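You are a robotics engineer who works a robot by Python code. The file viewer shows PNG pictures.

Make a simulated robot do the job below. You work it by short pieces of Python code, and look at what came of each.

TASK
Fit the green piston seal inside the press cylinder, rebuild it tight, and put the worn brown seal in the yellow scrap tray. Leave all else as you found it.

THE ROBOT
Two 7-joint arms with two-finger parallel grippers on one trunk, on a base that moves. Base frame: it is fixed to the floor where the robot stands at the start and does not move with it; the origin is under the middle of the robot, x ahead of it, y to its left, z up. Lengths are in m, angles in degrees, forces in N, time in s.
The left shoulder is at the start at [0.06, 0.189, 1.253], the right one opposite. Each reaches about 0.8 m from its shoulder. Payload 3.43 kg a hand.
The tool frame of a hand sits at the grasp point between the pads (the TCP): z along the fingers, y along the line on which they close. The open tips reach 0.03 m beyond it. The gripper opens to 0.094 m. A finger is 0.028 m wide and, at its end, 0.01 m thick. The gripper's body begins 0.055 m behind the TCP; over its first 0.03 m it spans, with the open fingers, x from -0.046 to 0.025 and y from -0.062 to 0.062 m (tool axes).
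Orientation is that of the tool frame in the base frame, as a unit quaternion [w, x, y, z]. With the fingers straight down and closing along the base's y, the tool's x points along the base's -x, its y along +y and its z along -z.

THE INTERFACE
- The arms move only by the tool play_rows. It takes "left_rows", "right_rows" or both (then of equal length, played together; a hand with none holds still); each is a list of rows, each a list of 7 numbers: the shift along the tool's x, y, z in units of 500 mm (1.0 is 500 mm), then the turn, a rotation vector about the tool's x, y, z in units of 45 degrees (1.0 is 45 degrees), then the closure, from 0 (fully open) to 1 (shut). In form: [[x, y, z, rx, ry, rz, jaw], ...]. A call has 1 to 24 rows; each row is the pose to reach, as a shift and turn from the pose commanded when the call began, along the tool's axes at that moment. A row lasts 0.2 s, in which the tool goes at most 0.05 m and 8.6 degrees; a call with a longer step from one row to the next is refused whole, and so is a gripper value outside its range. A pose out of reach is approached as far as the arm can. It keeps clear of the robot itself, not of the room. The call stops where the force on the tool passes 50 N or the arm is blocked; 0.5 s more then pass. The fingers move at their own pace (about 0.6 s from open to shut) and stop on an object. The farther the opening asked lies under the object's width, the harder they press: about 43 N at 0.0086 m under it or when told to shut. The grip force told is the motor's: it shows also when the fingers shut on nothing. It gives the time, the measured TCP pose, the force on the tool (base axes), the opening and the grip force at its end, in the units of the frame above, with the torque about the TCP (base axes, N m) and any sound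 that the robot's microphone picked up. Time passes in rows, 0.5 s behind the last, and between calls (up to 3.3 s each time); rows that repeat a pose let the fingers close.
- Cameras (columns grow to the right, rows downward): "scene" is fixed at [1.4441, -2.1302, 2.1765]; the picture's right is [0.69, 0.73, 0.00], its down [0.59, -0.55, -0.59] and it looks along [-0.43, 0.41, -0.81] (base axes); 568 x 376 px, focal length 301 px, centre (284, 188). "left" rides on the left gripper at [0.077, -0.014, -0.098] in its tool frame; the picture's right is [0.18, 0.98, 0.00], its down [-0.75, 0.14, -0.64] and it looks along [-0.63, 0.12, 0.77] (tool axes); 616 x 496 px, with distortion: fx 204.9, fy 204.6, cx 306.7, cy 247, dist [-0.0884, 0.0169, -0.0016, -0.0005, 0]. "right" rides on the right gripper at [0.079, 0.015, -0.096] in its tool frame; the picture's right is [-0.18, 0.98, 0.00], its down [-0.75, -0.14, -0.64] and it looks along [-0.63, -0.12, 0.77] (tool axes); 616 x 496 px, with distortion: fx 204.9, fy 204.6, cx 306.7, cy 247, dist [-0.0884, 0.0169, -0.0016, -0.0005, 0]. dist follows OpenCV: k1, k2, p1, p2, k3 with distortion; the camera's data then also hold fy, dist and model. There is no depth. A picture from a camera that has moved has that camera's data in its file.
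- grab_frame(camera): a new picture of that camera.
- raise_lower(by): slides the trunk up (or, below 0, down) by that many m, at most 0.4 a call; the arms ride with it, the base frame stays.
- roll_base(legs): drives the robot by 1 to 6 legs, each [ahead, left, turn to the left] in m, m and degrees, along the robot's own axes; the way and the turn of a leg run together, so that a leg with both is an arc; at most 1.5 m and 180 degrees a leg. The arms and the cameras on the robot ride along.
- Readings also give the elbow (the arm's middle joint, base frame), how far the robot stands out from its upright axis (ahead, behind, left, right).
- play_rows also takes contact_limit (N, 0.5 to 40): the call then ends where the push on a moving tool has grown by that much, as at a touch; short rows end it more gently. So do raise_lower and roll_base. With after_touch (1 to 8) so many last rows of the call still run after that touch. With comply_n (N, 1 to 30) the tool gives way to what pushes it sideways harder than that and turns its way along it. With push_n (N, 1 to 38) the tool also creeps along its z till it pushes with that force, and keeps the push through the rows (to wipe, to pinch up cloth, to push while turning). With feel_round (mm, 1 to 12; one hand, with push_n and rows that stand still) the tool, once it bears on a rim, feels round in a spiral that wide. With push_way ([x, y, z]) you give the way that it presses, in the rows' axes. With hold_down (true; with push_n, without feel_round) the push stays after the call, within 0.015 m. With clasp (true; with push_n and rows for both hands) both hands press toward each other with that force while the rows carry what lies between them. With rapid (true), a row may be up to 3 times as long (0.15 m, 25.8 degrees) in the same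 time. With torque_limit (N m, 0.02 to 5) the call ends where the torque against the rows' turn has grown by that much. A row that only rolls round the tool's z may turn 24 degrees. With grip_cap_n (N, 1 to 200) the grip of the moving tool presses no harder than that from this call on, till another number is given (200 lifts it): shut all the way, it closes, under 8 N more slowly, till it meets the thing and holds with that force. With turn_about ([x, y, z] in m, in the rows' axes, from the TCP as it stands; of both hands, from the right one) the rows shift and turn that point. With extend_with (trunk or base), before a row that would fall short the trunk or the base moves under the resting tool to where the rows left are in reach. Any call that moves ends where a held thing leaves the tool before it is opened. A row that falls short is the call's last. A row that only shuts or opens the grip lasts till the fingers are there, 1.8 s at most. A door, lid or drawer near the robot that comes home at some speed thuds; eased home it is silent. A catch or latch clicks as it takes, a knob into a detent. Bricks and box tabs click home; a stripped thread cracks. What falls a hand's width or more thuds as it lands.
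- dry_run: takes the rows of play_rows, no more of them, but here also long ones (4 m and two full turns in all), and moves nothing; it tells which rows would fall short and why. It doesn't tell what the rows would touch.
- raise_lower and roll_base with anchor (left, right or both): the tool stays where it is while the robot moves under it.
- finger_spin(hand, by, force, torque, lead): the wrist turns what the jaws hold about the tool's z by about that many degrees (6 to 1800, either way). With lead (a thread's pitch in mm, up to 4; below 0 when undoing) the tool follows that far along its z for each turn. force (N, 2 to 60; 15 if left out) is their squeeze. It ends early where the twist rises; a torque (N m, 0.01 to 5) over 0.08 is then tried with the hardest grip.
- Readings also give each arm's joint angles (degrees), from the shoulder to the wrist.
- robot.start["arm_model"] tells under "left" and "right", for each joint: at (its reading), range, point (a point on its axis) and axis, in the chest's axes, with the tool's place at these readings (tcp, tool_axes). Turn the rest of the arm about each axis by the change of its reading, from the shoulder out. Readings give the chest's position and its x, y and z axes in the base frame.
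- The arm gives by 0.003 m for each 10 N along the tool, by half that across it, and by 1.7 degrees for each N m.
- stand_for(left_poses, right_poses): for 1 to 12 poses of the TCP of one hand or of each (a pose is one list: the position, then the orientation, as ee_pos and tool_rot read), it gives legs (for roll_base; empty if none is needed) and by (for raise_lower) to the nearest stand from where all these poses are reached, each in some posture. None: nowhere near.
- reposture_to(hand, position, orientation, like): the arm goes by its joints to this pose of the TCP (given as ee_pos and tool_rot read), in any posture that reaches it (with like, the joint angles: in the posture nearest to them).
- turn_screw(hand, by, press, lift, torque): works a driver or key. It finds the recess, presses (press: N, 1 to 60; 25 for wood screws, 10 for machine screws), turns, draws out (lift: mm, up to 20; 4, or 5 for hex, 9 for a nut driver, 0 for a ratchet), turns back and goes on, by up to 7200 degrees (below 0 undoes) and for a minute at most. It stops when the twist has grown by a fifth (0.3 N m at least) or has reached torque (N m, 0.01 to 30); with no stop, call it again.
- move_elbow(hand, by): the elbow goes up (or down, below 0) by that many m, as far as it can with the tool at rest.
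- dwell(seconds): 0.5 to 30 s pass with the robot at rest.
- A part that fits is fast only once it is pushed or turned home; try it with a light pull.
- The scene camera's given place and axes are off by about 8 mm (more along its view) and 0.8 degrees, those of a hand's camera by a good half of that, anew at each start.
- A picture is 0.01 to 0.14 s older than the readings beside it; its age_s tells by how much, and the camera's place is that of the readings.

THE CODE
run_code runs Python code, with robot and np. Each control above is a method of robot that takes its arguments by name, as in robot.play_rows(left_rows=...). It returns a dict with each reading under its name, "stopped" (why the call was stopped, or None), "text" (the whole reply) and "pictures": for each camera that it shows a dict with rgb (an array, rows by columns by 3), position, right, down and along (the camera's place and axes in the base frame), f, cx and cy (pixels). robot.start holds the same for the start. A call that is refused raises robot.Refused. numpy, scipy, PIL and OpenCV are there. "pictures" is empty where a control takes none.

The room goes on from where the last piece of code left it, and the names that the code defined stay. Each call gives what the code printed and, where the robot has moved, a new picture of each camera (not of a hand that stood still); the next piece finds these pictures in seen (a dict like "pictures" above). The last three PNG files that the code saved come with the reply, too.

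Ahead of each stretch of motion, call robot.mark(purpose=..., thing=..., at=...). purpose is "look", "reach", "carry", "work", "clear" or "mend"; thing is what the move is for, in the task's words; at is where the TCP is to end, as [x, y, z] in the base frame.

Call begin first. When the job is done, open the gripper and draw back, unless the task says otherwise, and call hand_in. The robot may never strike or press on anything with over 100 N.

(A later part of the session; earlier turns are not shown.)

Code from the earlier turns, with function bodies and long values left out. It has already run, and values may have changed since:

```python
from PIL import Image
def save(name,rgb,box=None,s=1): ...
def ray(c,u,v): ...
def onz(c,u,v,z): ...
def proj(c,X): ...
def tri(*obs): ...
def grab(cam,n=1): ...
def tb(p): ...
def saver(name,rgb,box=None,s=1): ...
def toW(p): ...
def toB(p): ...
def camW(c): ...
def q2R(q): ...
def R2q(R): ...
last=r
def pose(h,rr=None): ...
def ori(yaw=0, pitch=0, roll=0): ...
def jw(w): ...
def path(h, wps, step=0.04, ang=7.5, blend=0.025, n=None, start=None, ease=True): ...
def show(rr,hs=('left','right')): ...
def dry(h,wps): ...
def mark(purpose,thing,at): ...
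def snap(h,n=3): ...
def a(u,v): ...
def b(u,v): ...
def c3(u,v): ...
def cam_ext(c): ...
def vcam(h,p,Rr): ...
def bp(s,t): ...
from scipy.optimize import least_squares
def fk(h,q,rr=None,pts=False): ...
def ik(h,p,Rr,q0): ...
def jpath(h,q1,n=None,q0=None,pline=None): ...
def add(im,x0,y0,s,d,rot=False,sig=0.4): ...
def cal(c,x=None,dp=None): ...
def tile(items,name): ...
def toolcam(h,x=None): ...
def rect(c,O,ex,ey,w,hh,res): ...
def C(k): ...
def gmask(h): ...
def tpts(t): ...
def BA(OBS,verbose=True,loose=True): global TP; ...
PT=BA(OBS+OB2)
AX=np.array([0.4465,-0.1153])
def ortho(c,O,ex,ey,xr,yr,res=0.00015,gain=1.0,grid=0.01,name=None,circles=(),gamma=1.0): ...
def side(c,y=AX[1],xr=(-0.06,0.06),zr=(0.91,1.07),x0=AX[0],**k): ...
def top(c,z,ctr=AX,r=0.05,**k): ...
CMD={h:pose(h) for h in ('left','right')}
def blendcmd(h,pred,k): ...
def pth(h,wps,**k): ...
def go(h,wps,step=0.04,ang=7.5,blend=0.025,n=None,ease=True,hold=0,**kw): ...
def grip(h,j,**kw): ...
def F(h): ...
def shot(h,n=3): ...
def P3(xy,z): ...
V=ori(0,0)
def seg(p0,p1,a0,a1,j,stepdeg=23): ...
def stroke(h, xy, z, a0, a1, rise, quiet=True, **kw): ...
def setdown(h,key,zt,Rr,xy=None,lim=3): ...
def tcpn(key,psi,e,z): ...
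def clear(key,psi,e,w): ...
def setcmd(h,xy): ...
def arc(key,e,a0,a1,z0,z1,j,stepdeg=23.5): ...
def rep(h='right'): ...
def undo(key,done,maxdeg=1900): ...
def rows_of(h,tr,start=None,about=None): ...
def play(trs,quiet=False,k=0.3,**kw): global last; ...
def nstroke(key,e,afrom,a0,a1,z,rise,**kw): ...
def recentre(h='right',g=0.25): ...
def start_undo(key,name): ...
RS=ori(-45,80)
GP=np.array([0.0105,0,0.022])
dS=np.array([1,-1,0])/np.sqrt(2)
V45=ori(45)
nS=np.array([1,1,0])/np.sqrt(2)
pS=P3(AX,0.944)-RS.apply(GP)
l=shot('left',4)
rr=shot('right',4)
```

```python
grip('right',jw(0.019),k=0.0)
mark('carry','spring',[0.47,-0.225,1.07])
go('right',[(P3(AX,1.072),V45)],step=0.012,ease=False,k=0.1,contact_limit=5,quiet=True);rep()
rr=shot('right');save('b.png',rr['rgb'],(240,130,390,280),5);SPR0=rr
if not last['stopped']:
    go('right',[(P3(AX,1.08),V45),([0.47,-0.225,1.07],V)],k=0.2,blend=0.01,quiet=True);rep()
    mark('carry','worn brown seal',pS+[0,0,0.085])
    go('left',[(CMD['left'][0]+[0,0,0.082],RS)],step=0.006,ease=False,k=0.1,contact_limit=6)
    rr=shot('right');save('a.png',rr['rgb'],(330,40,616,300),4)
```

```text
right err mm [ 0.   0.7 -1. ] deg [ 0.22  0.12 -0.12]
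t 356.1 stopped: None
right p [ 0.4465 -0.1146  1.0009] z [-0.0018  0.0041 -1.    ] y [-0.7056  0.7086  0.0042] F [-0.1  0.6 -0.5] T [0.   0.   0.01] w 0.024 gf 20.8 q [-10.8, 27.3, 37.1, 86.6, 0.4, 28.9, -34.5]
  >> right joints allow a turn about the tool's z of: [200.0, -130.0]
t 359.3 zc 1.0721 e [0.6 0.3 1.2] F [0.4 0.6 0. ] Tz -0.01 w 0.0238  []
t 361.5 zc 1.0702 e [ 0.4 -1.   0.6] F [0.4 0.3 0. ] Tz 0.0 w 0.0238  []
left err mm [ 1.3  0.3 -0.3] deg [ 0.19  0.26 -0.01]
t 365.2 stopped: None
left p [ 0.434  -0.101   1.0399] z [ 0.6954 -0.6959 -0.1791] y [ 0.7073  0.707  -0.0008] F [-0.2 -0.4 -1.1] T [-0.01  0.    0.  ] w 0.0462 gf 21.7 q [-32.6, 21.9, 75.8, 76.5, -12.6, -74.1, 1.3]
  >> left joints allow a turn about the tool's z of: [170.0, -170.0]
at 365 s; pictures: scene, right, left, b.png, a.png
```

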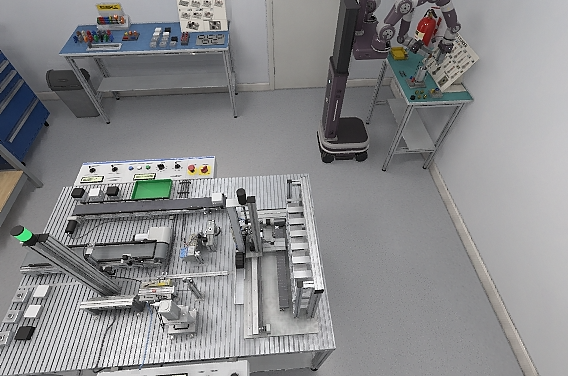

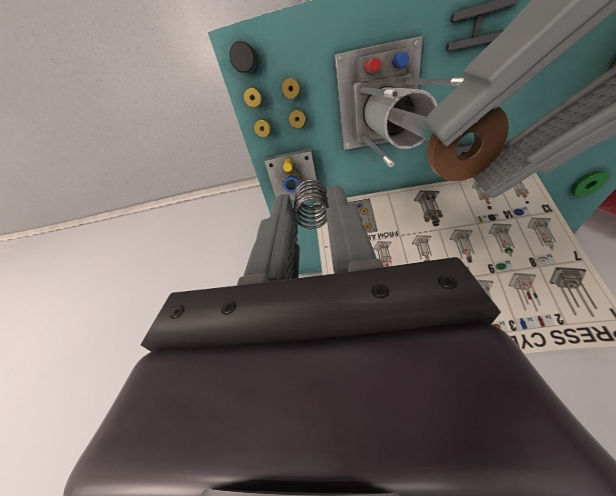

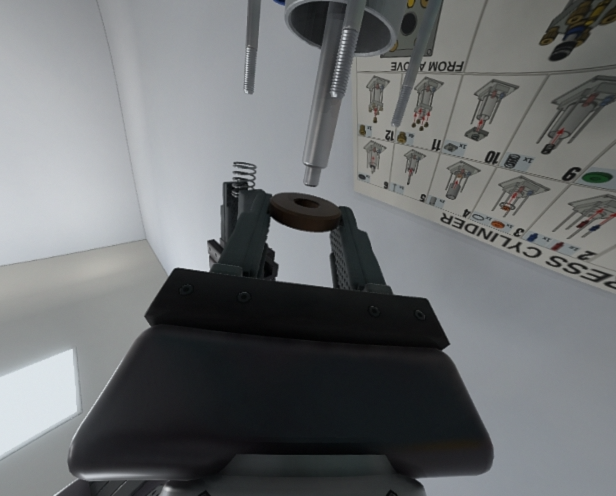

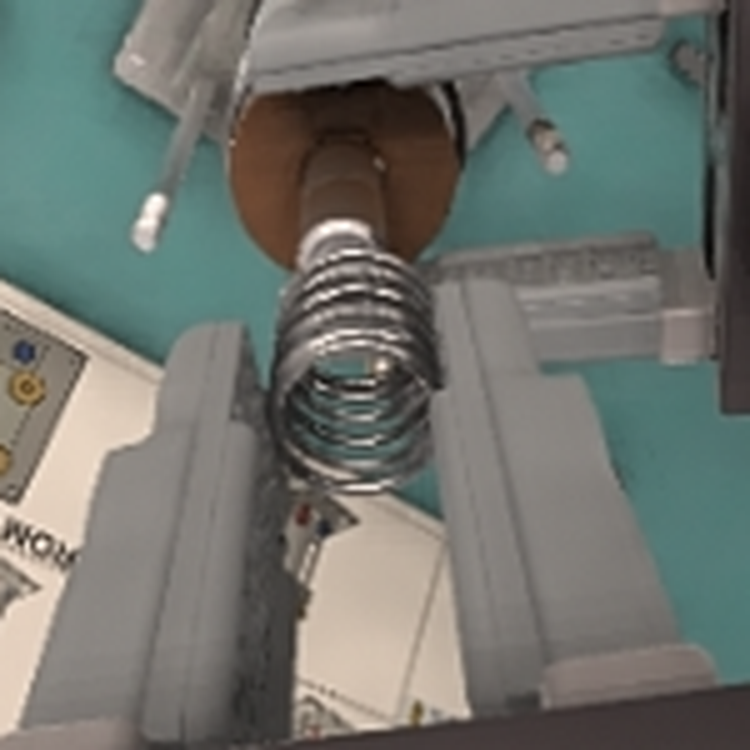

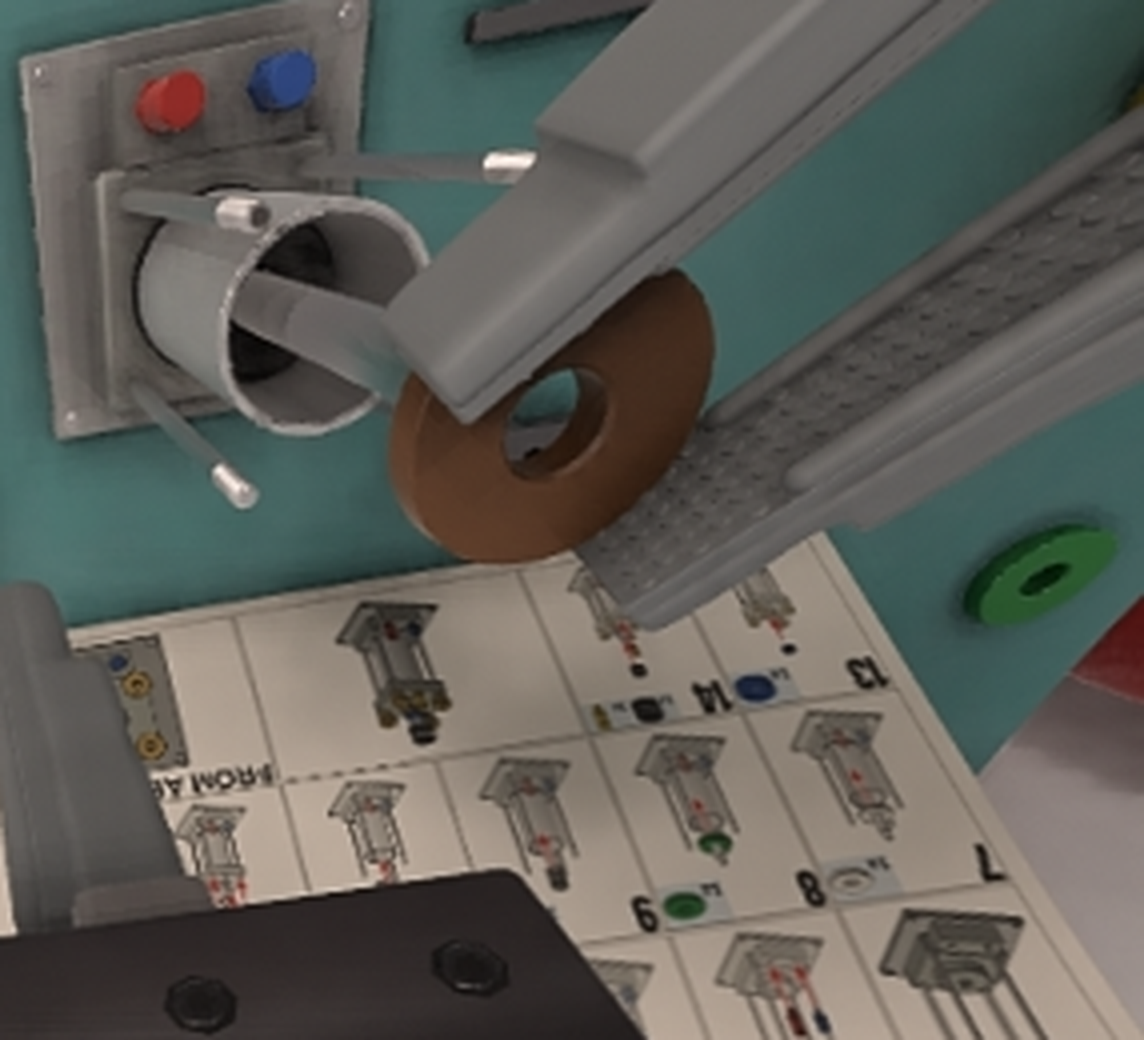

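```python
print('tray c1',tri((C('L0'),120+525/3,298/3),(C('R0'),330+432/3,465/3)),'c2',tri((C('L0'),120+638/3,448/3),(C('R0'),330+552/3,566/3)))
ortho(C('L1'),[0,0,0.83],[0,-1,0],[1,0,0],(-0.4,-0.15),(0.3,0.55),res=0.0004,grid=0.02,name='a.png')
ims=[top(C(k),0.8085,ctr=PT['green'][:2],r=0.035,res=0.00015,circles=[(0,0,0.024),(0,0,0.008)],gain=1.3) for k in ('L0','L1','L2')]
Image.fromarray(np.hstack(ims)).save('b.png')
# extinguisher: right edge rays
for k,(u,v) in [('L1',(425,240)),('L2',(616-230/2.5,300-200/2.5))]: print(k,ray(C(k),u,v))
print(tri((C('L1'),425,240),(C('L0'),545,150)))
RT=ori(5,40);pT=np.array([0.425,0.275,0.825])-RT.apply(GP)
RG=ori(12,40);GG=np.array([0.014,0,0.03])
pG=P3(PT['green'][:2],0.8005)-0.002*np.array([np.cos(np.radians(12)),np.sin(np.radians(12)),0])-RG.apply(GG);print(pT,pG)
tr=pth('left',[([0.42,-0.03,1.04],ori(-35,72)),(pT+[0,-0.03,0.11],ori(0,45)),(pT,RT),(pT+[0.01,0,0.08],RT),(pG+[-0.03,0,0.07],RG),(pG,RG)],step=0.08,ang=15)
print(len(tr),robot.dry_run(left_rows=rows_of('left',tr,CMD['left']))['text'])
print(ik('left',pT,RT,np.array(last['left_joint angles'])),ik('left',pG,RG,np.array([12,60,40,40,0,-10,0])))
```

```text
tray c1 (array([0.3695, 0.2132, 0.8067]), [0.0002, 0.0002]) c2 (array([0.4742, 0.216 , 0.8304]), [0.0008, 0.0008])
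L1 (array([0.3717, 0.1699, 1.2349]), array([ 0.4241,  0.5995, -0.6788]))
L2 (array([0.4479, 0.0447, 1.1335]), array([ 0.3918,  0.8083, -0.4396]))
(array([0.4791, 0.3294, 1.0878]), [0.0229, 0.0229])
[0.4189 0.2745 0.8486] [0.6297 0.3142 0.8325]
12 every row is in reach
(array([ 18. ,  40. ,  72.7,  73.4, -11.6, -46. ,  -1.8]), 0.0) (array([12.6, 72.8, 39.4, 37.2, -2.2, -9.4,  1.8]), 0.0)
at 365 s; pictures: scene, a.png, b.png
```

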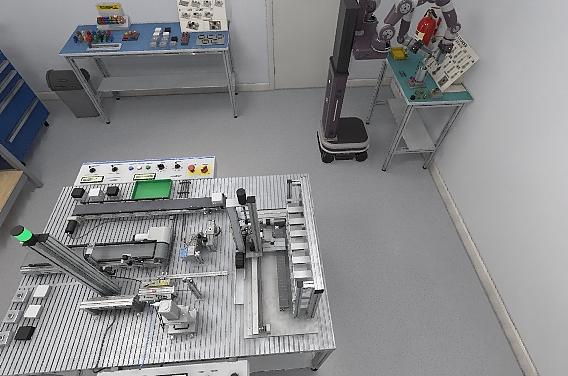

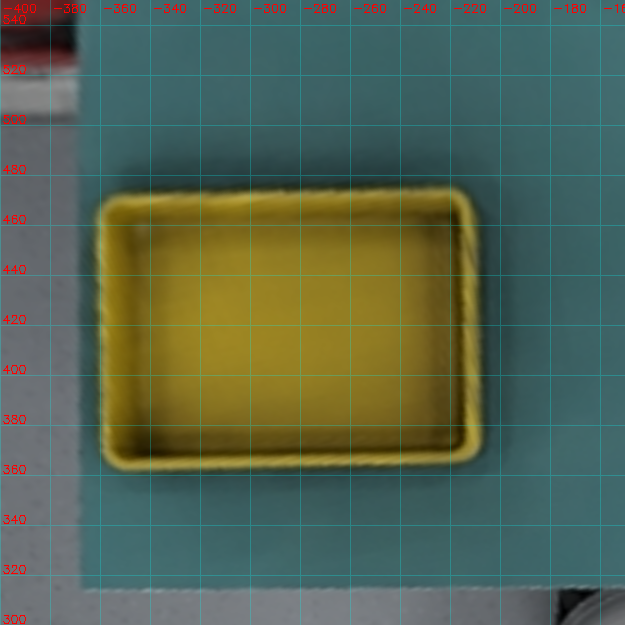

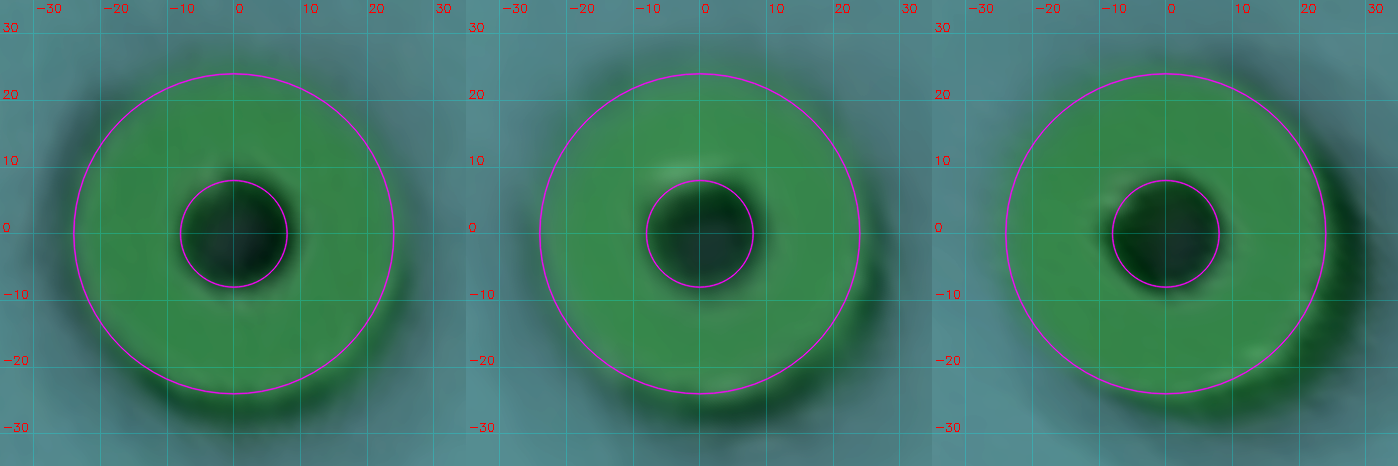

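```python
rs=[ray(C('L0'),520,102),ray(C('L0'),520,197),ray(C('L2'),616-100/2.5,300-190/2.5),ray(C('L2'),616-380/2.5,300-255/2.5)]
def f(x): return [abs((x[0]-o[0])*d[1]-(x[1]-o[1])*d[0])/np.hypot(d[0],d[1])-x[2] for o,d in rs]
s=least_squares(f,[0.6,0.55,0.07]);print(s.x,s.fun)
RT=ori(3,40);pT=np.array([0.422,0.285,0.8275])-RT.apply(GP)
mark('carry','worn brown seal',pT)
go('left',[([0.415,-0.04,1.045],ori(-38,75)),(pT+[0,-0.015,0.10],ori(0,44)),(pT,RT)],blend=0.05,k=0.3)
l=shot('left');save('a.png',l['rgb'],(150,40,470,300),3)
go('left',[(pT-[0,0,0.012],RT)],step=0.0025,ease=False,contact_limit=2,k=0.3)
```

```text
[0.6867 0.5081 0.0692] [ 0.0004  0.0003 -0.0004 -0.0003]
left err mm [ 2.7 -1.1  0.3] deg [-0.05  0.03  0.05]
t 369.1 stopped: None
left p [0.4186 0.2836 0.8514] z [ 0.6415  0.0336 -0.7664] y [-0.0532  0.9986 -0.0008] F [0.  0.  0.5] T [ 0.01  0.02 -0.03] w 0.0462 gf 21.8 q [21.1, 39.4, 71.7, 75.1, -16.2, -45.8, -2.5]
  >> left joints allow a turn about the tool's z of: [170.0, -170.0]
left err mm [ 2.1 -0.4  5.3] deg [-0.08  0.05  0.15]
t 370.6 stopped: stopped in row 5 (left hand): the force on the tool changed by as much as was asked; the commanded pose now lies on the row's line, as far along as the tool got
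left p [0.418  0.2843 0.8444] z [ 0.6412  0.0342 -0.7666] y [-0.0549  0.9985 -0.0014] F [0.  0.1 0. ] T [ 0.01 -0.    0.02] w 0.0462 gf 21.2 q [21.5, 41.2, 71.6, 73.7, -16.4, -46.1, -2.7]
  >> left joints allow a turn about the tool's z of: [170.0, -170.0]
  >> stopped in row 5 (left hand): the force on the tool changed by as much as was asked; the commanded pose now lies on the row's line, as far along as the tool got
at 371 s; pictures: scene, left, a.png
```

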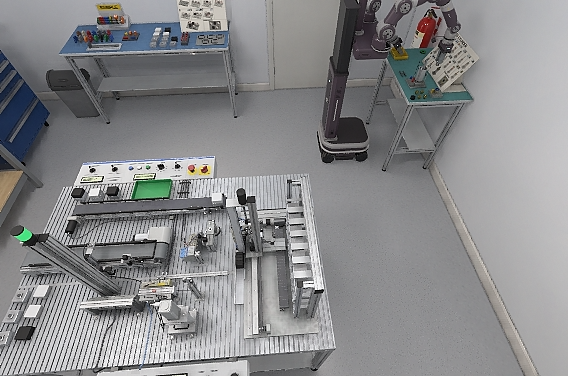

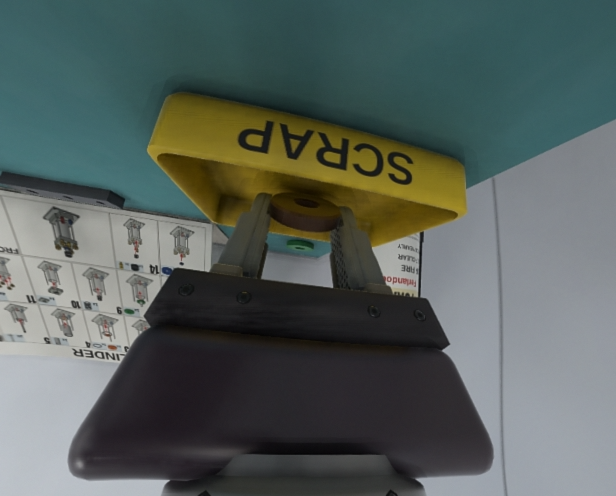

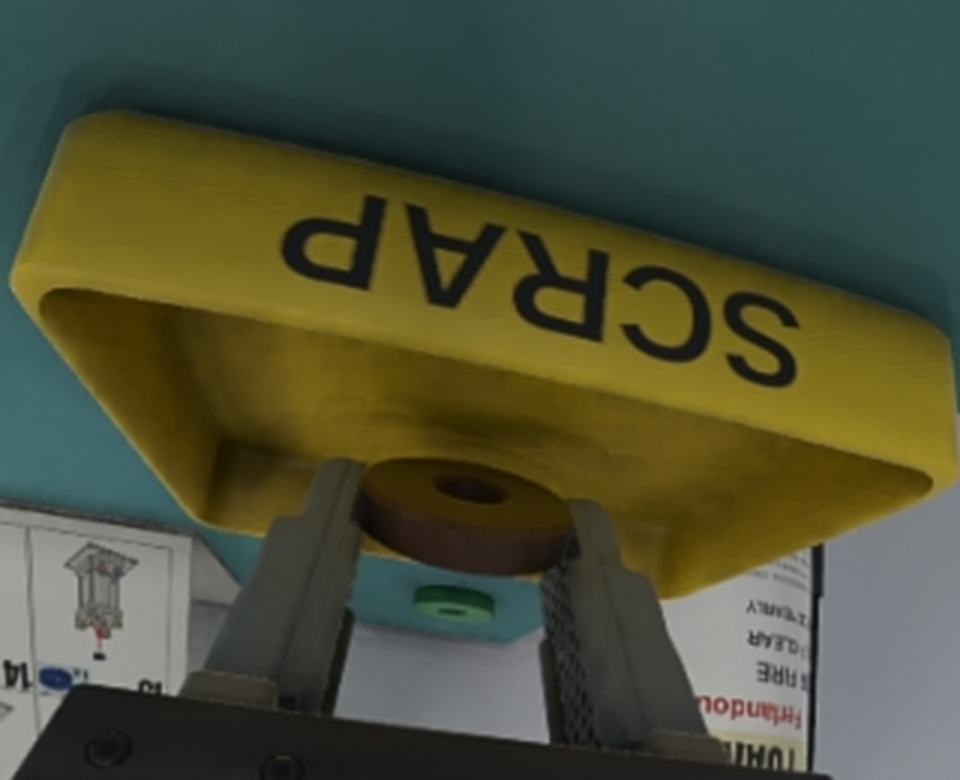

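```python
mark('clear','worn brown seal',pT+[0,0,0.07])
grip('left',jw(0.064),k=0.3,quiet=True);rep('left')
l=shot('left');save('a.png',l['rgb'],(150,40,470,300),3)
GC=np.array([0.640,0.316]);dG=np.array([np.cos(np.radians(12)),np.sin(np.radians(12)),0])
pG=P3(GC,0.8005)-0.002*dG-RG.apply(GG)
mark('reach','green piston seal',pG)
go('left',[(CMD['left'][0]+[0,0,0.075],RT),(pG+[-0.03,-0.005,0.075],RG),(pG+[0,0,0.022],RG)],blend=0.04,k=0.3)
l=shot('left',4);LG0=l
top(l,0.808,ctr=GC,r=0.045,res=0.00012,circles=[(0,0,0.024),(0,0,0.0087)],gain=1.3,name='b.png');
```

```text
t 371.1 zc 0.8445 e [-0.9 -0.7  0.3] F [-0.5 -0.4 -0.7] Tz -0.02 w 0.0637  []
left err mm [-0.2 -2.5  1.1] deg [ 0.1  -0.22 -0.12]
t 373.7 stopped: None
left p [0.6294 0.3113 0.8556] z [ 0.632   0.1337 -0.7634] y [-0.2059  0.9786  0.0009] F [ 0.4 -0.3 -1. ] T [ 0.01 -0.02  0.04] w 0.0637 gf 0.1 q [12.4, 66.7, 40.3, 44.1, -1.8, -11.4, 1.4]
  >> left joints allow a turn about the tool's z of: [170.0, -170.0]
at 374 s; pictures: scene, left, a.png, b.png
```

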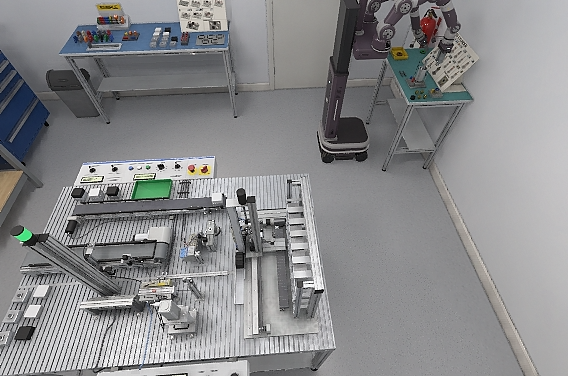

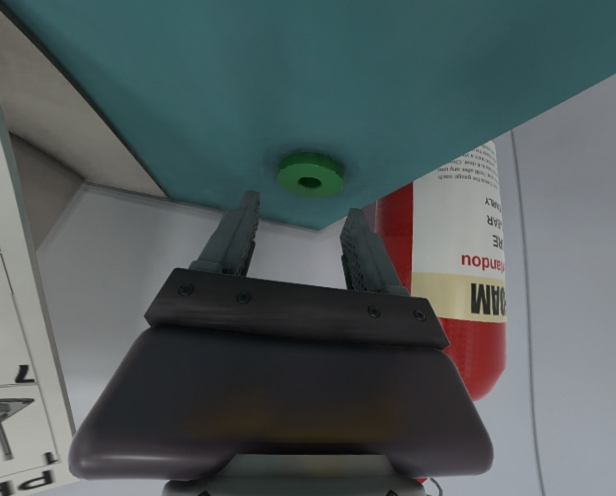

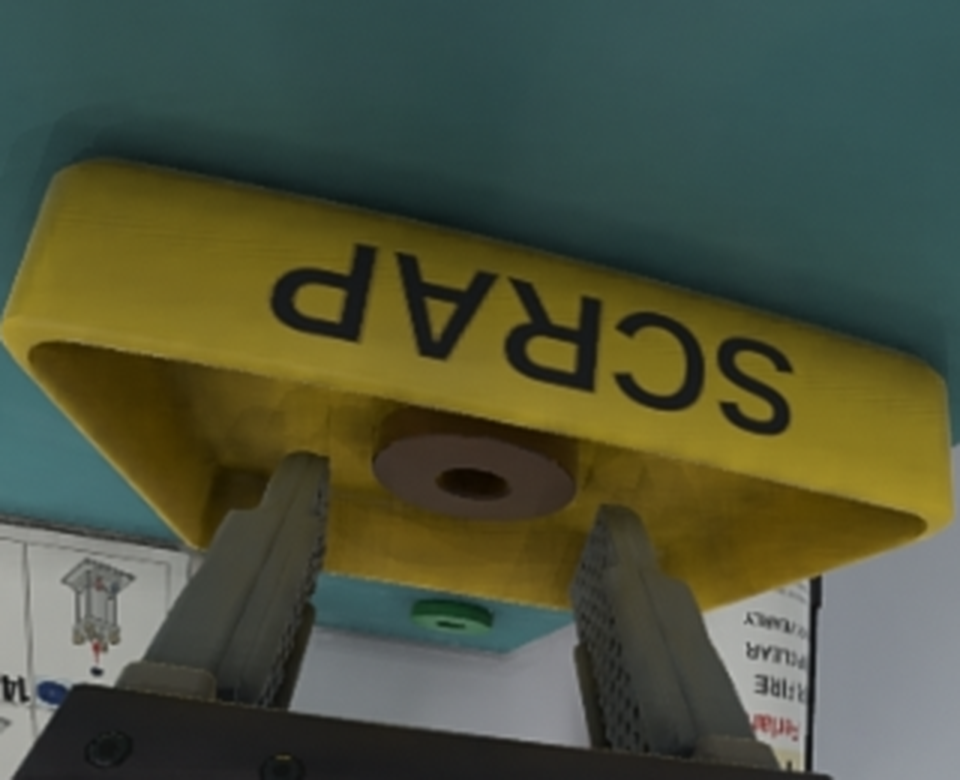

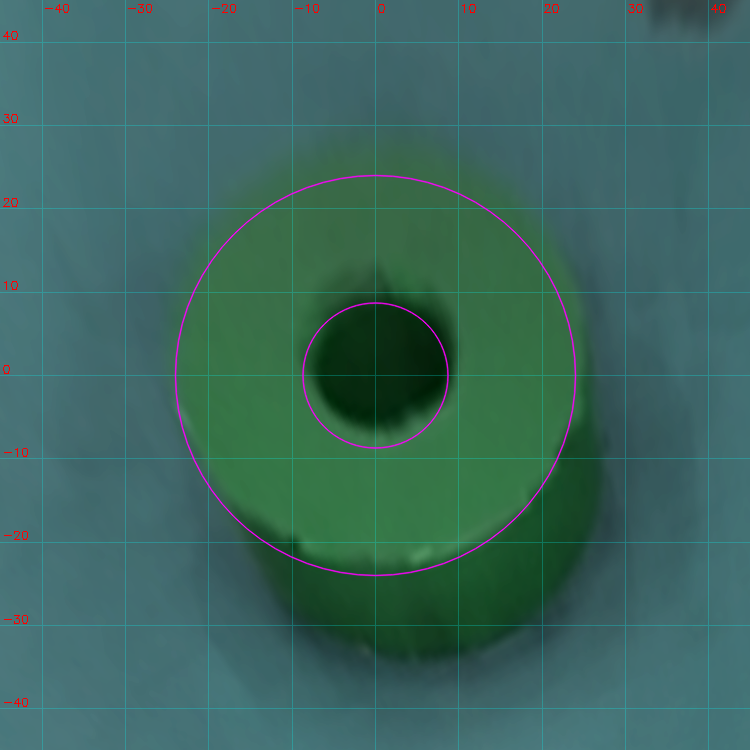

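```python
CMD['left']=(np.array([0.6294,0.3118,CMD['left'][0][2]]),CMD['left'][1])
GC=np.array([0.6405,0.3153])
pG=P3(GC,0.8003)-0.002*dG-RG.apply(GG)
go('left',[(pG+[0,0,0.006],RG,jw(0.058)),(pG,RG)],step=0.004,blend=0,ease=False,k=0.3,contact_limit=3)
l=shot('left',4);top(l,0.809,ctr=GC,r=0.045,res=0.00012,circles=[(0,0,0.024),(0,0,0.0087)],gain=1.3,name='b.png');
save('a.png',l['rgb'],(230,160,390,270),6)
```

```text
left err mm [-0.7  1.6  0.4] deg [ 0.08  0.05 -0.17]
t 375.4 stopped: None
left p [0.6294 0.3147 0.8327] z [ 0.6284  0.1329 -0.7664] y [-0.205   0.9788  0.0016] F [ 0.2 -0.7 -0.8] T [ 0.01 -0.02 -0.02] w 0.0587 gf 0.2 q [12.6, 72.0, 38.3, 40.9, -2.5, -11.3, 1.9]
  >> left joints allow a turn about the tool's z of: [330.0, -170.0]
at 375 s; pictures: scene, left, b.png, a.png
```

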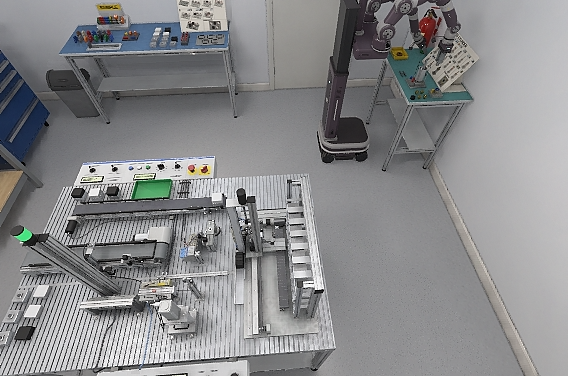

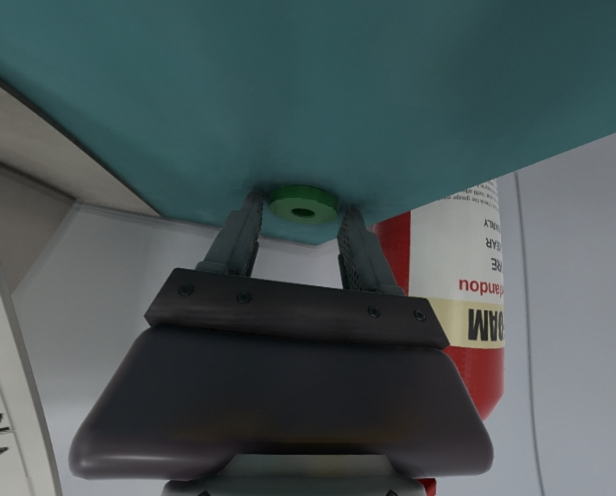

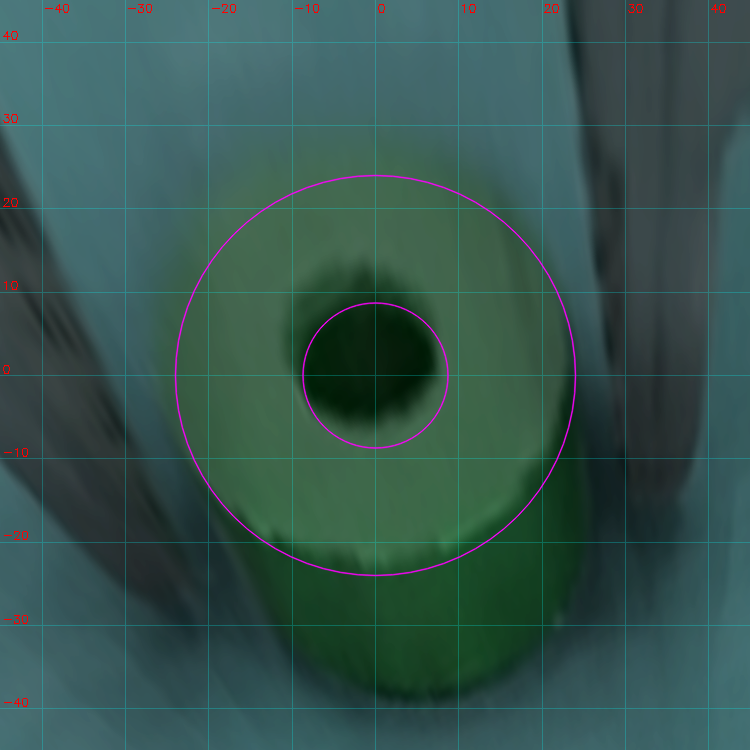

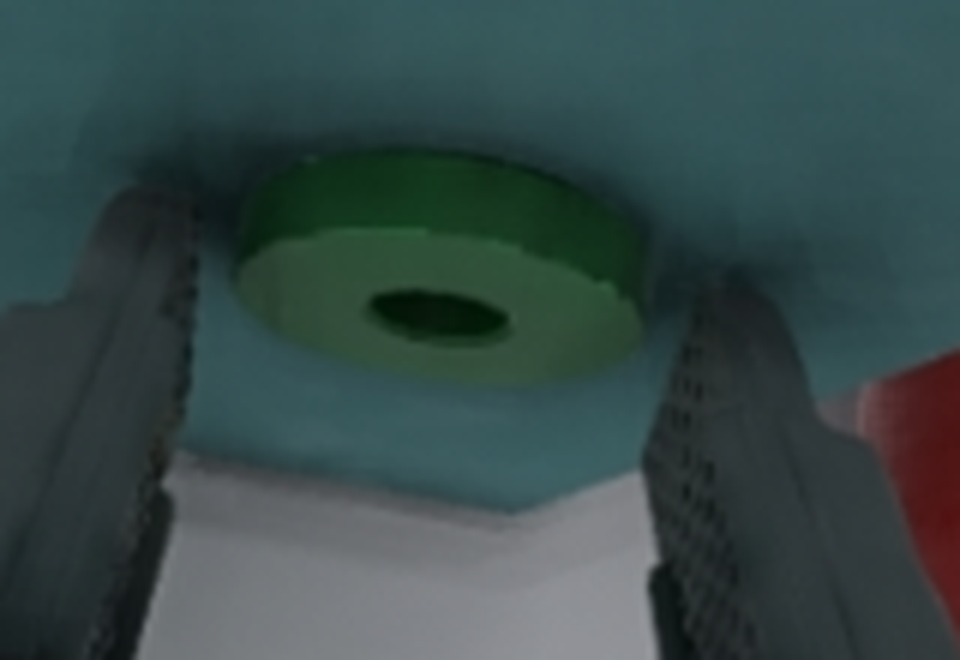

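```python
grip('left',jw(0.0405),k=0.0)
LG1=shot('left',4)
SB=RG.inv().apply(P3(GC,0.800)-pG)   # seal's bottom centre in the tool frame
RD=ori(-45,40)
def pseal(z,xy=AX): return P3(xy,z)-RD.apply(SB)
mark('carry','green piston seal',pseal(0.932))
go('left',[(pG+[-0.008,0,0.05],RG),([0.52,0.17,1.03],ori(-10,40)),(pseal(1.035),RD),(pseal(1.016),RD)],blend=0.05,k=0.3,step=0.035)
l=shot('left',4);rr=shot('right',4)
ortho(l,P3(AX,0),nS,[0,0,1],(-0.045,0.045),(0.96,1.05),res=0.0001,gain=1.5,name='a.png');
top(rr,1.025,name='b.png',res=0.0001,r=0.045,circles=[(0,0,0.024),(0,0,0.0087)]);
```

```text
left err mm [ 0.4 -1.2 -1.6] deg [-0.15  0.11 -0.19]
t 376.4 stopped: None
left p [0.6304 0.3124 0.8308] z [ 0.6276  0.1294 -0.7677] y [-0.2039  0.979  -0.0016] F [-0.4 -0.3  0.3] T [-0.01  0.02  0.01] w 0.0465 gf 25.8 q [12.5, 72.3, 38.0, 40.6, -2.3, -10.9, 1.8]
  >> left joints allow a turn about the tool's z of: [330.0, -170.0]
left err mm [ 1.8  0.4 -0.7] deg [-0.08  0.21  0.03]
t 381.0 stopped: None
left p [ 0.4408 -0.1074  1.0476] z [ 0.4519 -0.4554 -0.7671] y [ 0.7068  0.7074 -0.0035] F [ 0.6  0.2 -0.1] T [-0.01  0.03 -0.01] w 0.0463 gf 25.6 q [-35.2, 16.5, 49.2, 89.4, -23.4, -16.0, 15.2]
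  >> left joints allow a turn about the tool's z of: [290.0, -160.0]
at 381 s; pictures: scene, left, a.png, b.png
```

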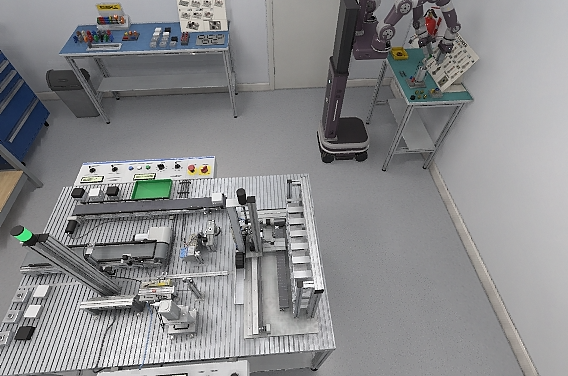

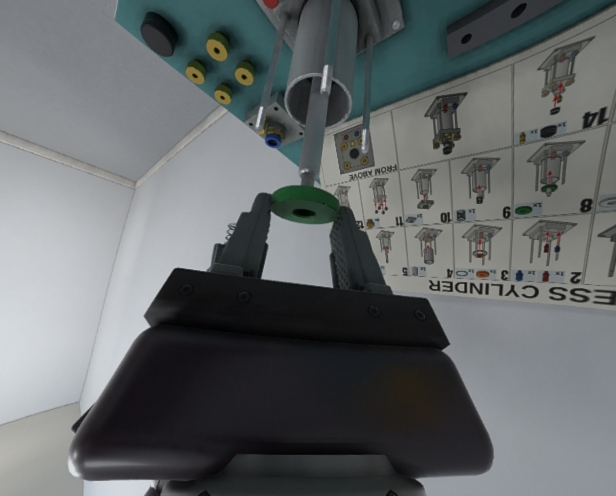

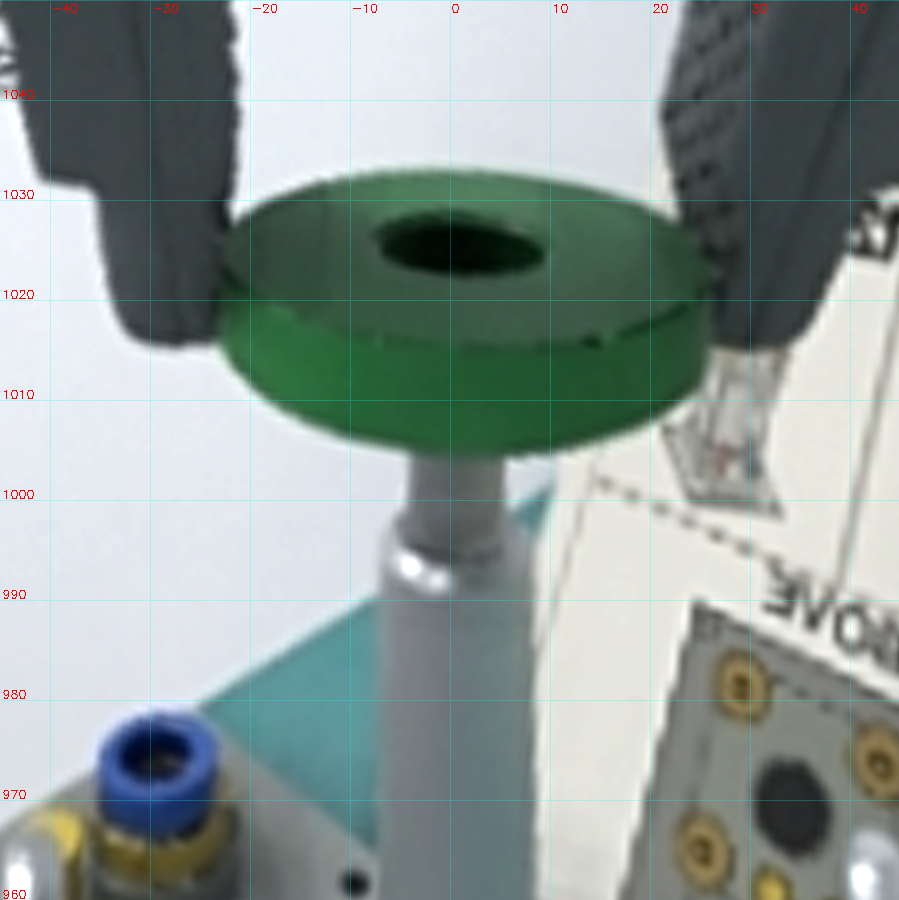

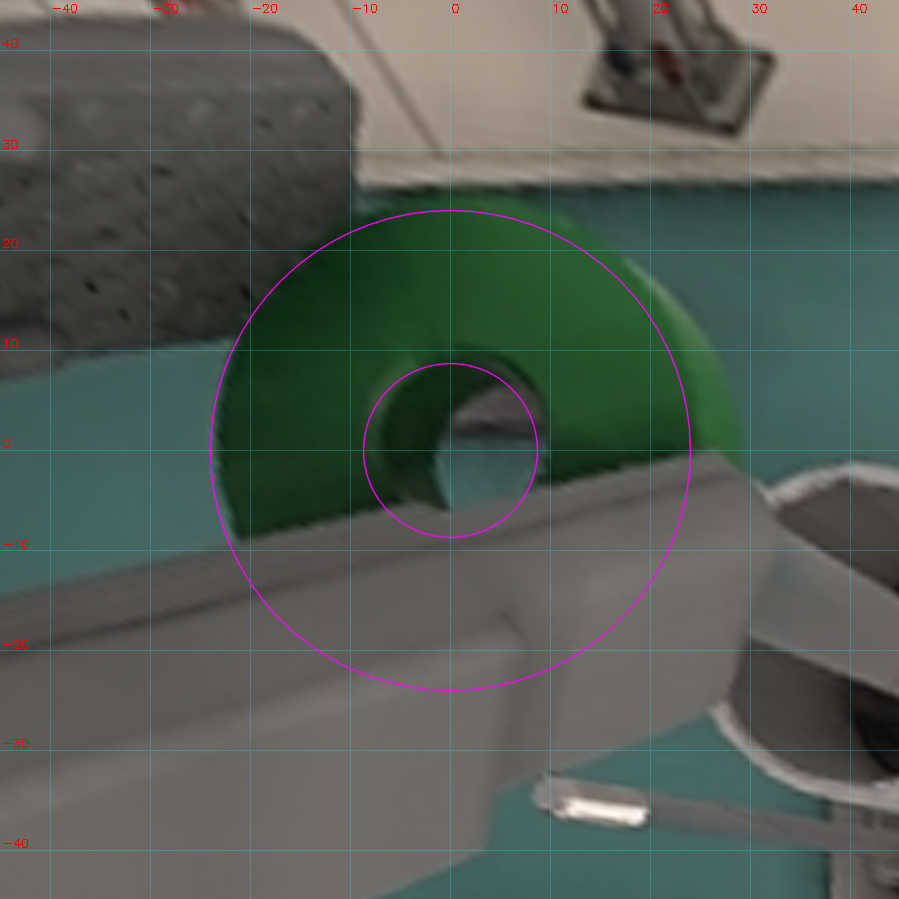

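```python
a_=top(rr,0.93,res=0.00012,r=0.04,circles=[(0,0,0.025),(0,0,0.028)])
b_=top(rr,0.964,res=0.00012,r=0.04,circles=[(sx*.03,sy*.0302,.003) for sx in (1,-1) for sy in (1,-1)]+[(0,0,0.008)])
Image.fromarray(np.hstack([a_,b_])).save('a.png')
a_=top(l,0.93,res=0.00012,r=0.04,circles=[(0,0,0.025),(0,0,0.028)])
b_=top(l,1.0245,res=0.00012,r=0.04,circles=[(0,0,0.024),(0,0,0.0087)],gain=1.4)
Image.fromarray(np.hstack([a_,b_])).save('b.png')
print(pose('right')[0],CMD['right'][0],CMD['left'][0]+RD.apply(SB),pose('left')[0]+RD.apply(SB))
```

```text
[ 0.47   -0.227   1.0712] [ 0.4701 -0.2252  1.0702] [ 0.447  -0.1152  1.0158] [ 0.4483 -0.1149  1.0153]
at 381 s; pictures: a.png, b.png
```

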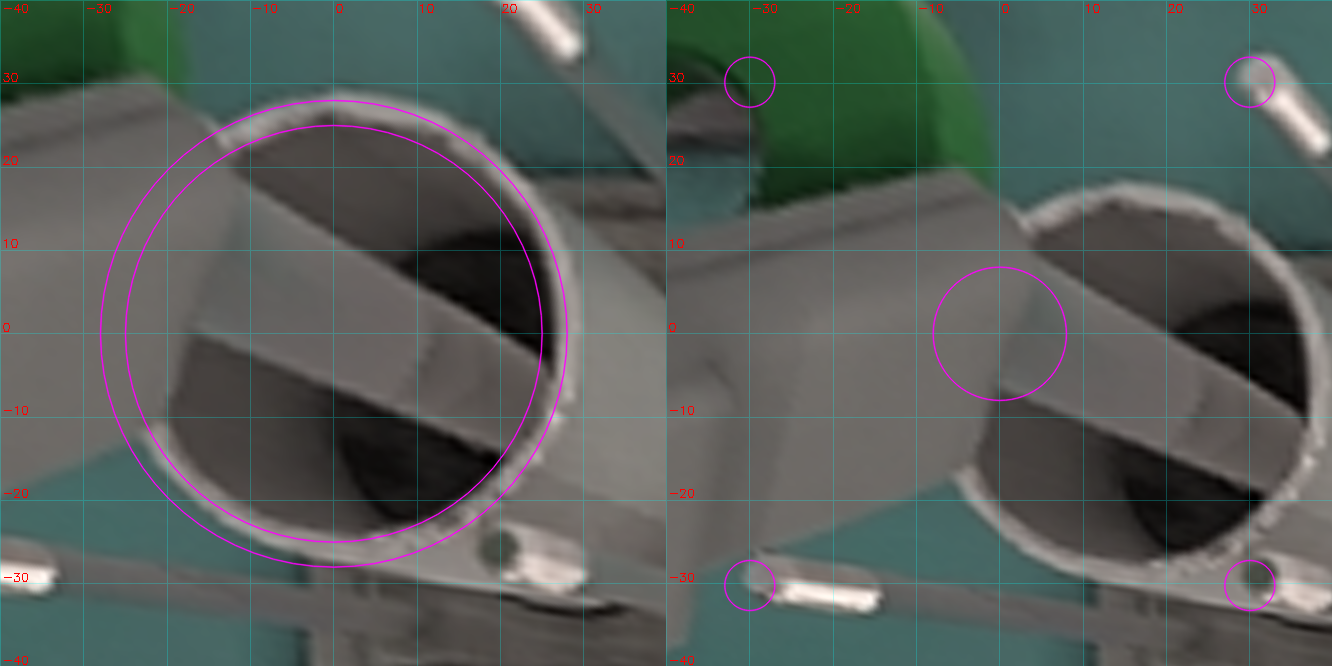

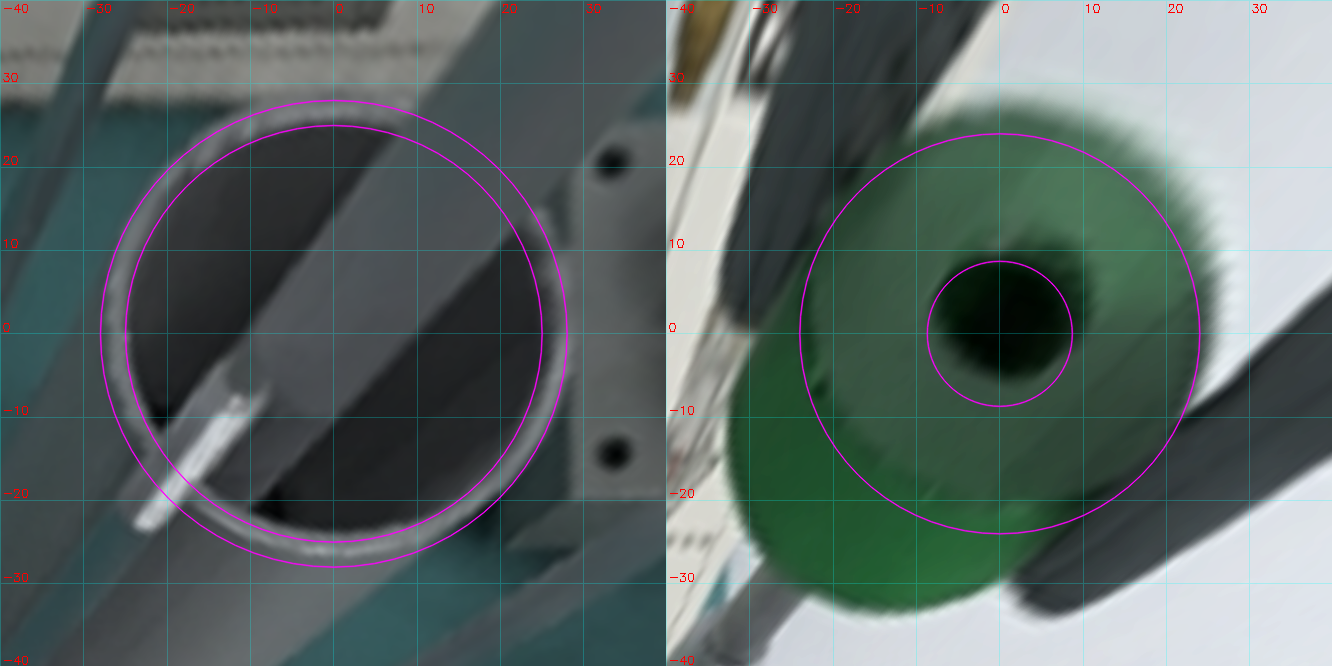

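```python
CMD['left']=(CMD['left'][0]+[0.0002,0,0],CMD['left'][1])
go('left',[(pseal(0.985),RD)],step=0.004,ease=False,k=0.1,contact_limit=4)
if not last['stopped']:
    go('left',[(pseal(0.9315),RD)],step=0.005,ease=False,k=0.1,contact_limit=4)
l=shot('left',4);rr=shot('right',4)
ortho(l,P3(AX,0),nS,[0,0,1],(-0.05,0.05),(0.9,1.0),res=0.00011,gain=1.5,name='a.png');
top(rr,0.9405,name='b.png',res=0.0001,r=0.045,circles=[(0,0,0.024),(0,0,0.0087)]);
```

```text
left err mm [-0.7  1.8 -0.3] deg [-0.01  0.13  0.07]
t 382.9 stopped: None
left p [ 0.4383 -0.106   1.017 ] z [ 0.4533 -0.4541 -0.767 ] y [ 0.7063  0.7079 -0.0017] F [-0.1  0.6  0.2] T [-0.02 -0.01 -0.02] w 0.0463 gf 25.7 q [-35.4, 20.2, 52.4, 85.8, -19.2, -19.0, 11.0]
  >> left joints allow a turn about the tool's z of: [250.0, -160.0]
left err mm [-3.2 -0.1  0.2] deg [-0.03  0.16  0.17]
t 385.5 stopped: None
left p [ 0.4359 -0.1079  0.964 ] z [ 0.4538 -0.4536 -0.767 ] y [ 0.705   0.7092 -0.0024] F [ 0.4 -0.5 -0.7] T [-0.01  0.01  0.02] w 0.0463 gf 25.5 q [-35.5, 28.6, 55.4, 79.5, -15.0, -23.9, 6.6]
  >> left joints allow a turn about the tool's z of: [210.0, -170.0]
at 386 s; pictures: scene, left, a.png, b.png
```

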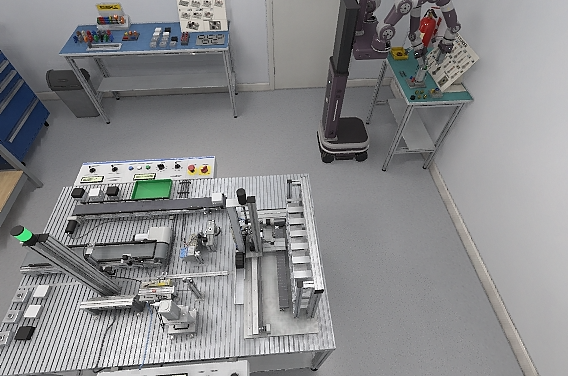

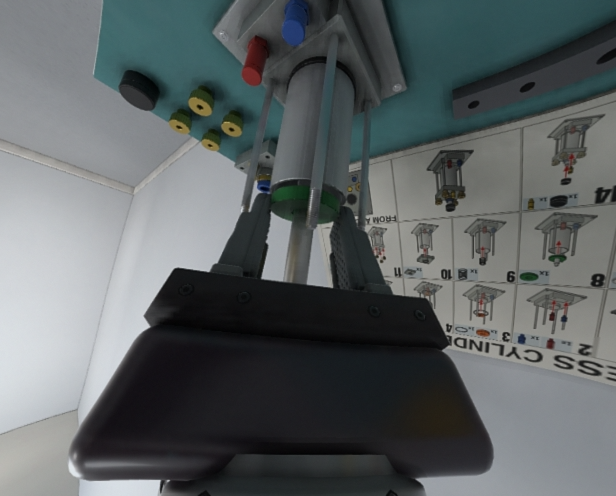

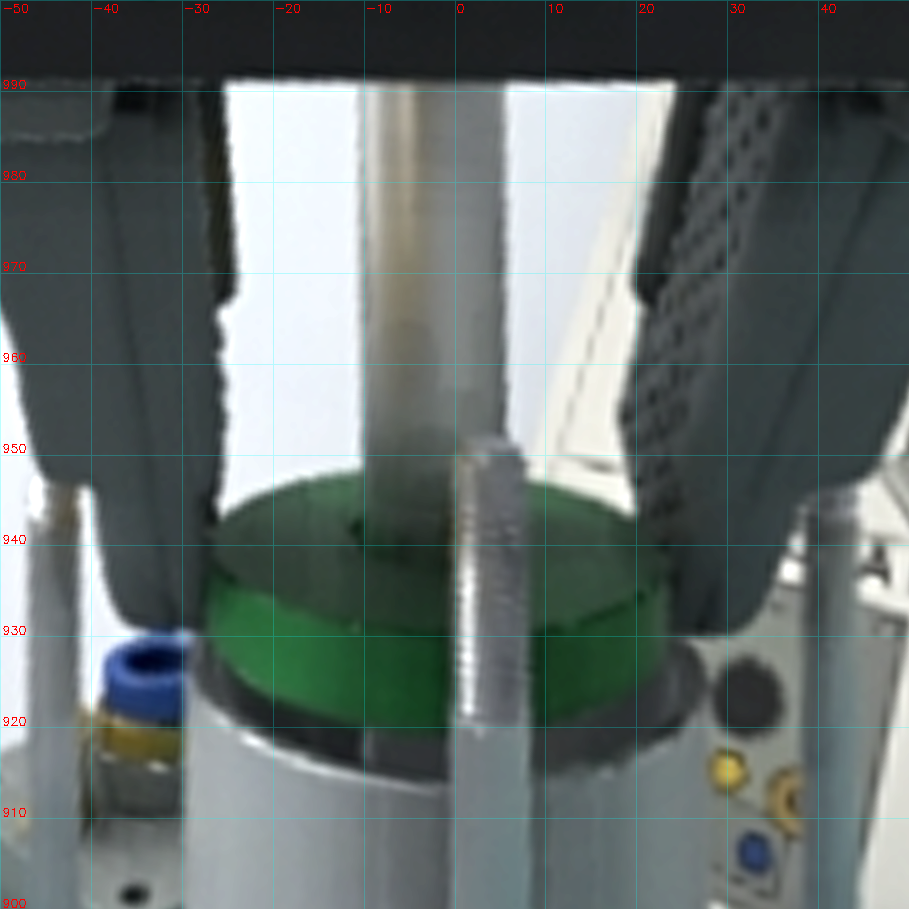

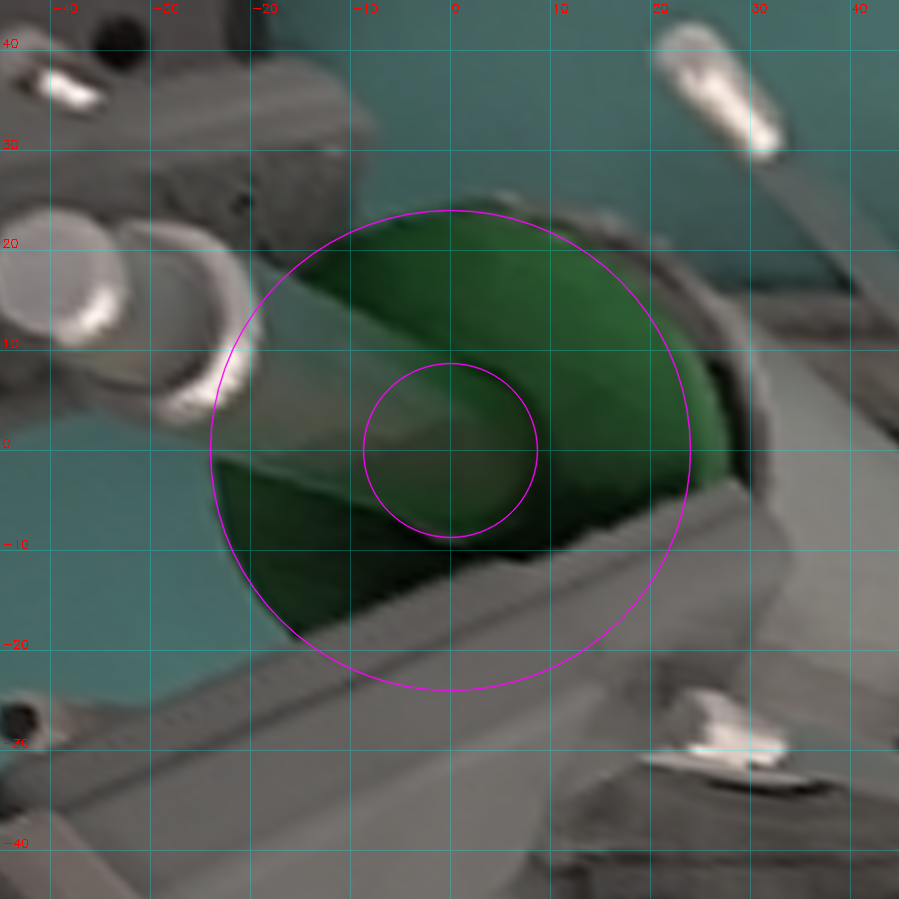

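```python
tgt=CMD['left'][0]+[0.0016,-0.0001,-0.0015]
go('left',[(tgt,RD)],step=0.002,ease=False,k=0.0,contact_limit=4)
mark('clear','green piston seal',tgt+[-0.06,0.06,0.06])
grip('left',jw(0.052),k=0.0)
l=shot('left',4);rr=shot('right',4)
ortho(l,P3(AX,0),nS,[0,0,1],(-0.05,0.05),(0.9,1.0),res=0.00011,gain=1.5,name='a.png');
top(rr,0.93,name='b.png',res=0.0001,r=0.045,gain=1.6,gamma=0.8);
```

```text
left err mm [ 0.2 -0.2 -0.2] deg [ 0.02  0.1  -0.04]
t 386.3 stopped: None
left p [ 0.4405 -0.1082  0.9621] z [ 0.4528 -0.4546 -0.767 ] y [ 0.7076  0.7066 -0.001 ] F [-0.1  0.7  0. ] T [ 0.01 -0.02  0.01] w 0.0463 gf 25.6 q [-35.3, 29.3, 55.1, 78.9, -15.6, -23.7, 7.0]
  >> left joints allow a turn about the tool's z of: [210.0, -170.0]
left err mm [ 0.3 -0.  -0.1] deg [-0.08  0.21  0.03]
t 386.9 stopped: None
left p [ 0.4406 -0.108   0.9622] z [ 0.4519 -0.4554 -0.7671] y [ 0.7068  0.7074 -0.0035] F [0.4 0.2 0.4] T [0.   0.01 0.  ] w 0.0519 gf 0.0 q [-35.2, 29.3, 55.0, 79.0, -15.8, -23.6, 7.1]
  >> left joints allow a turn about the tool's z of: [210.0, -170.0]
at 387 s; pictures: scene, left, a.png, b.png
```

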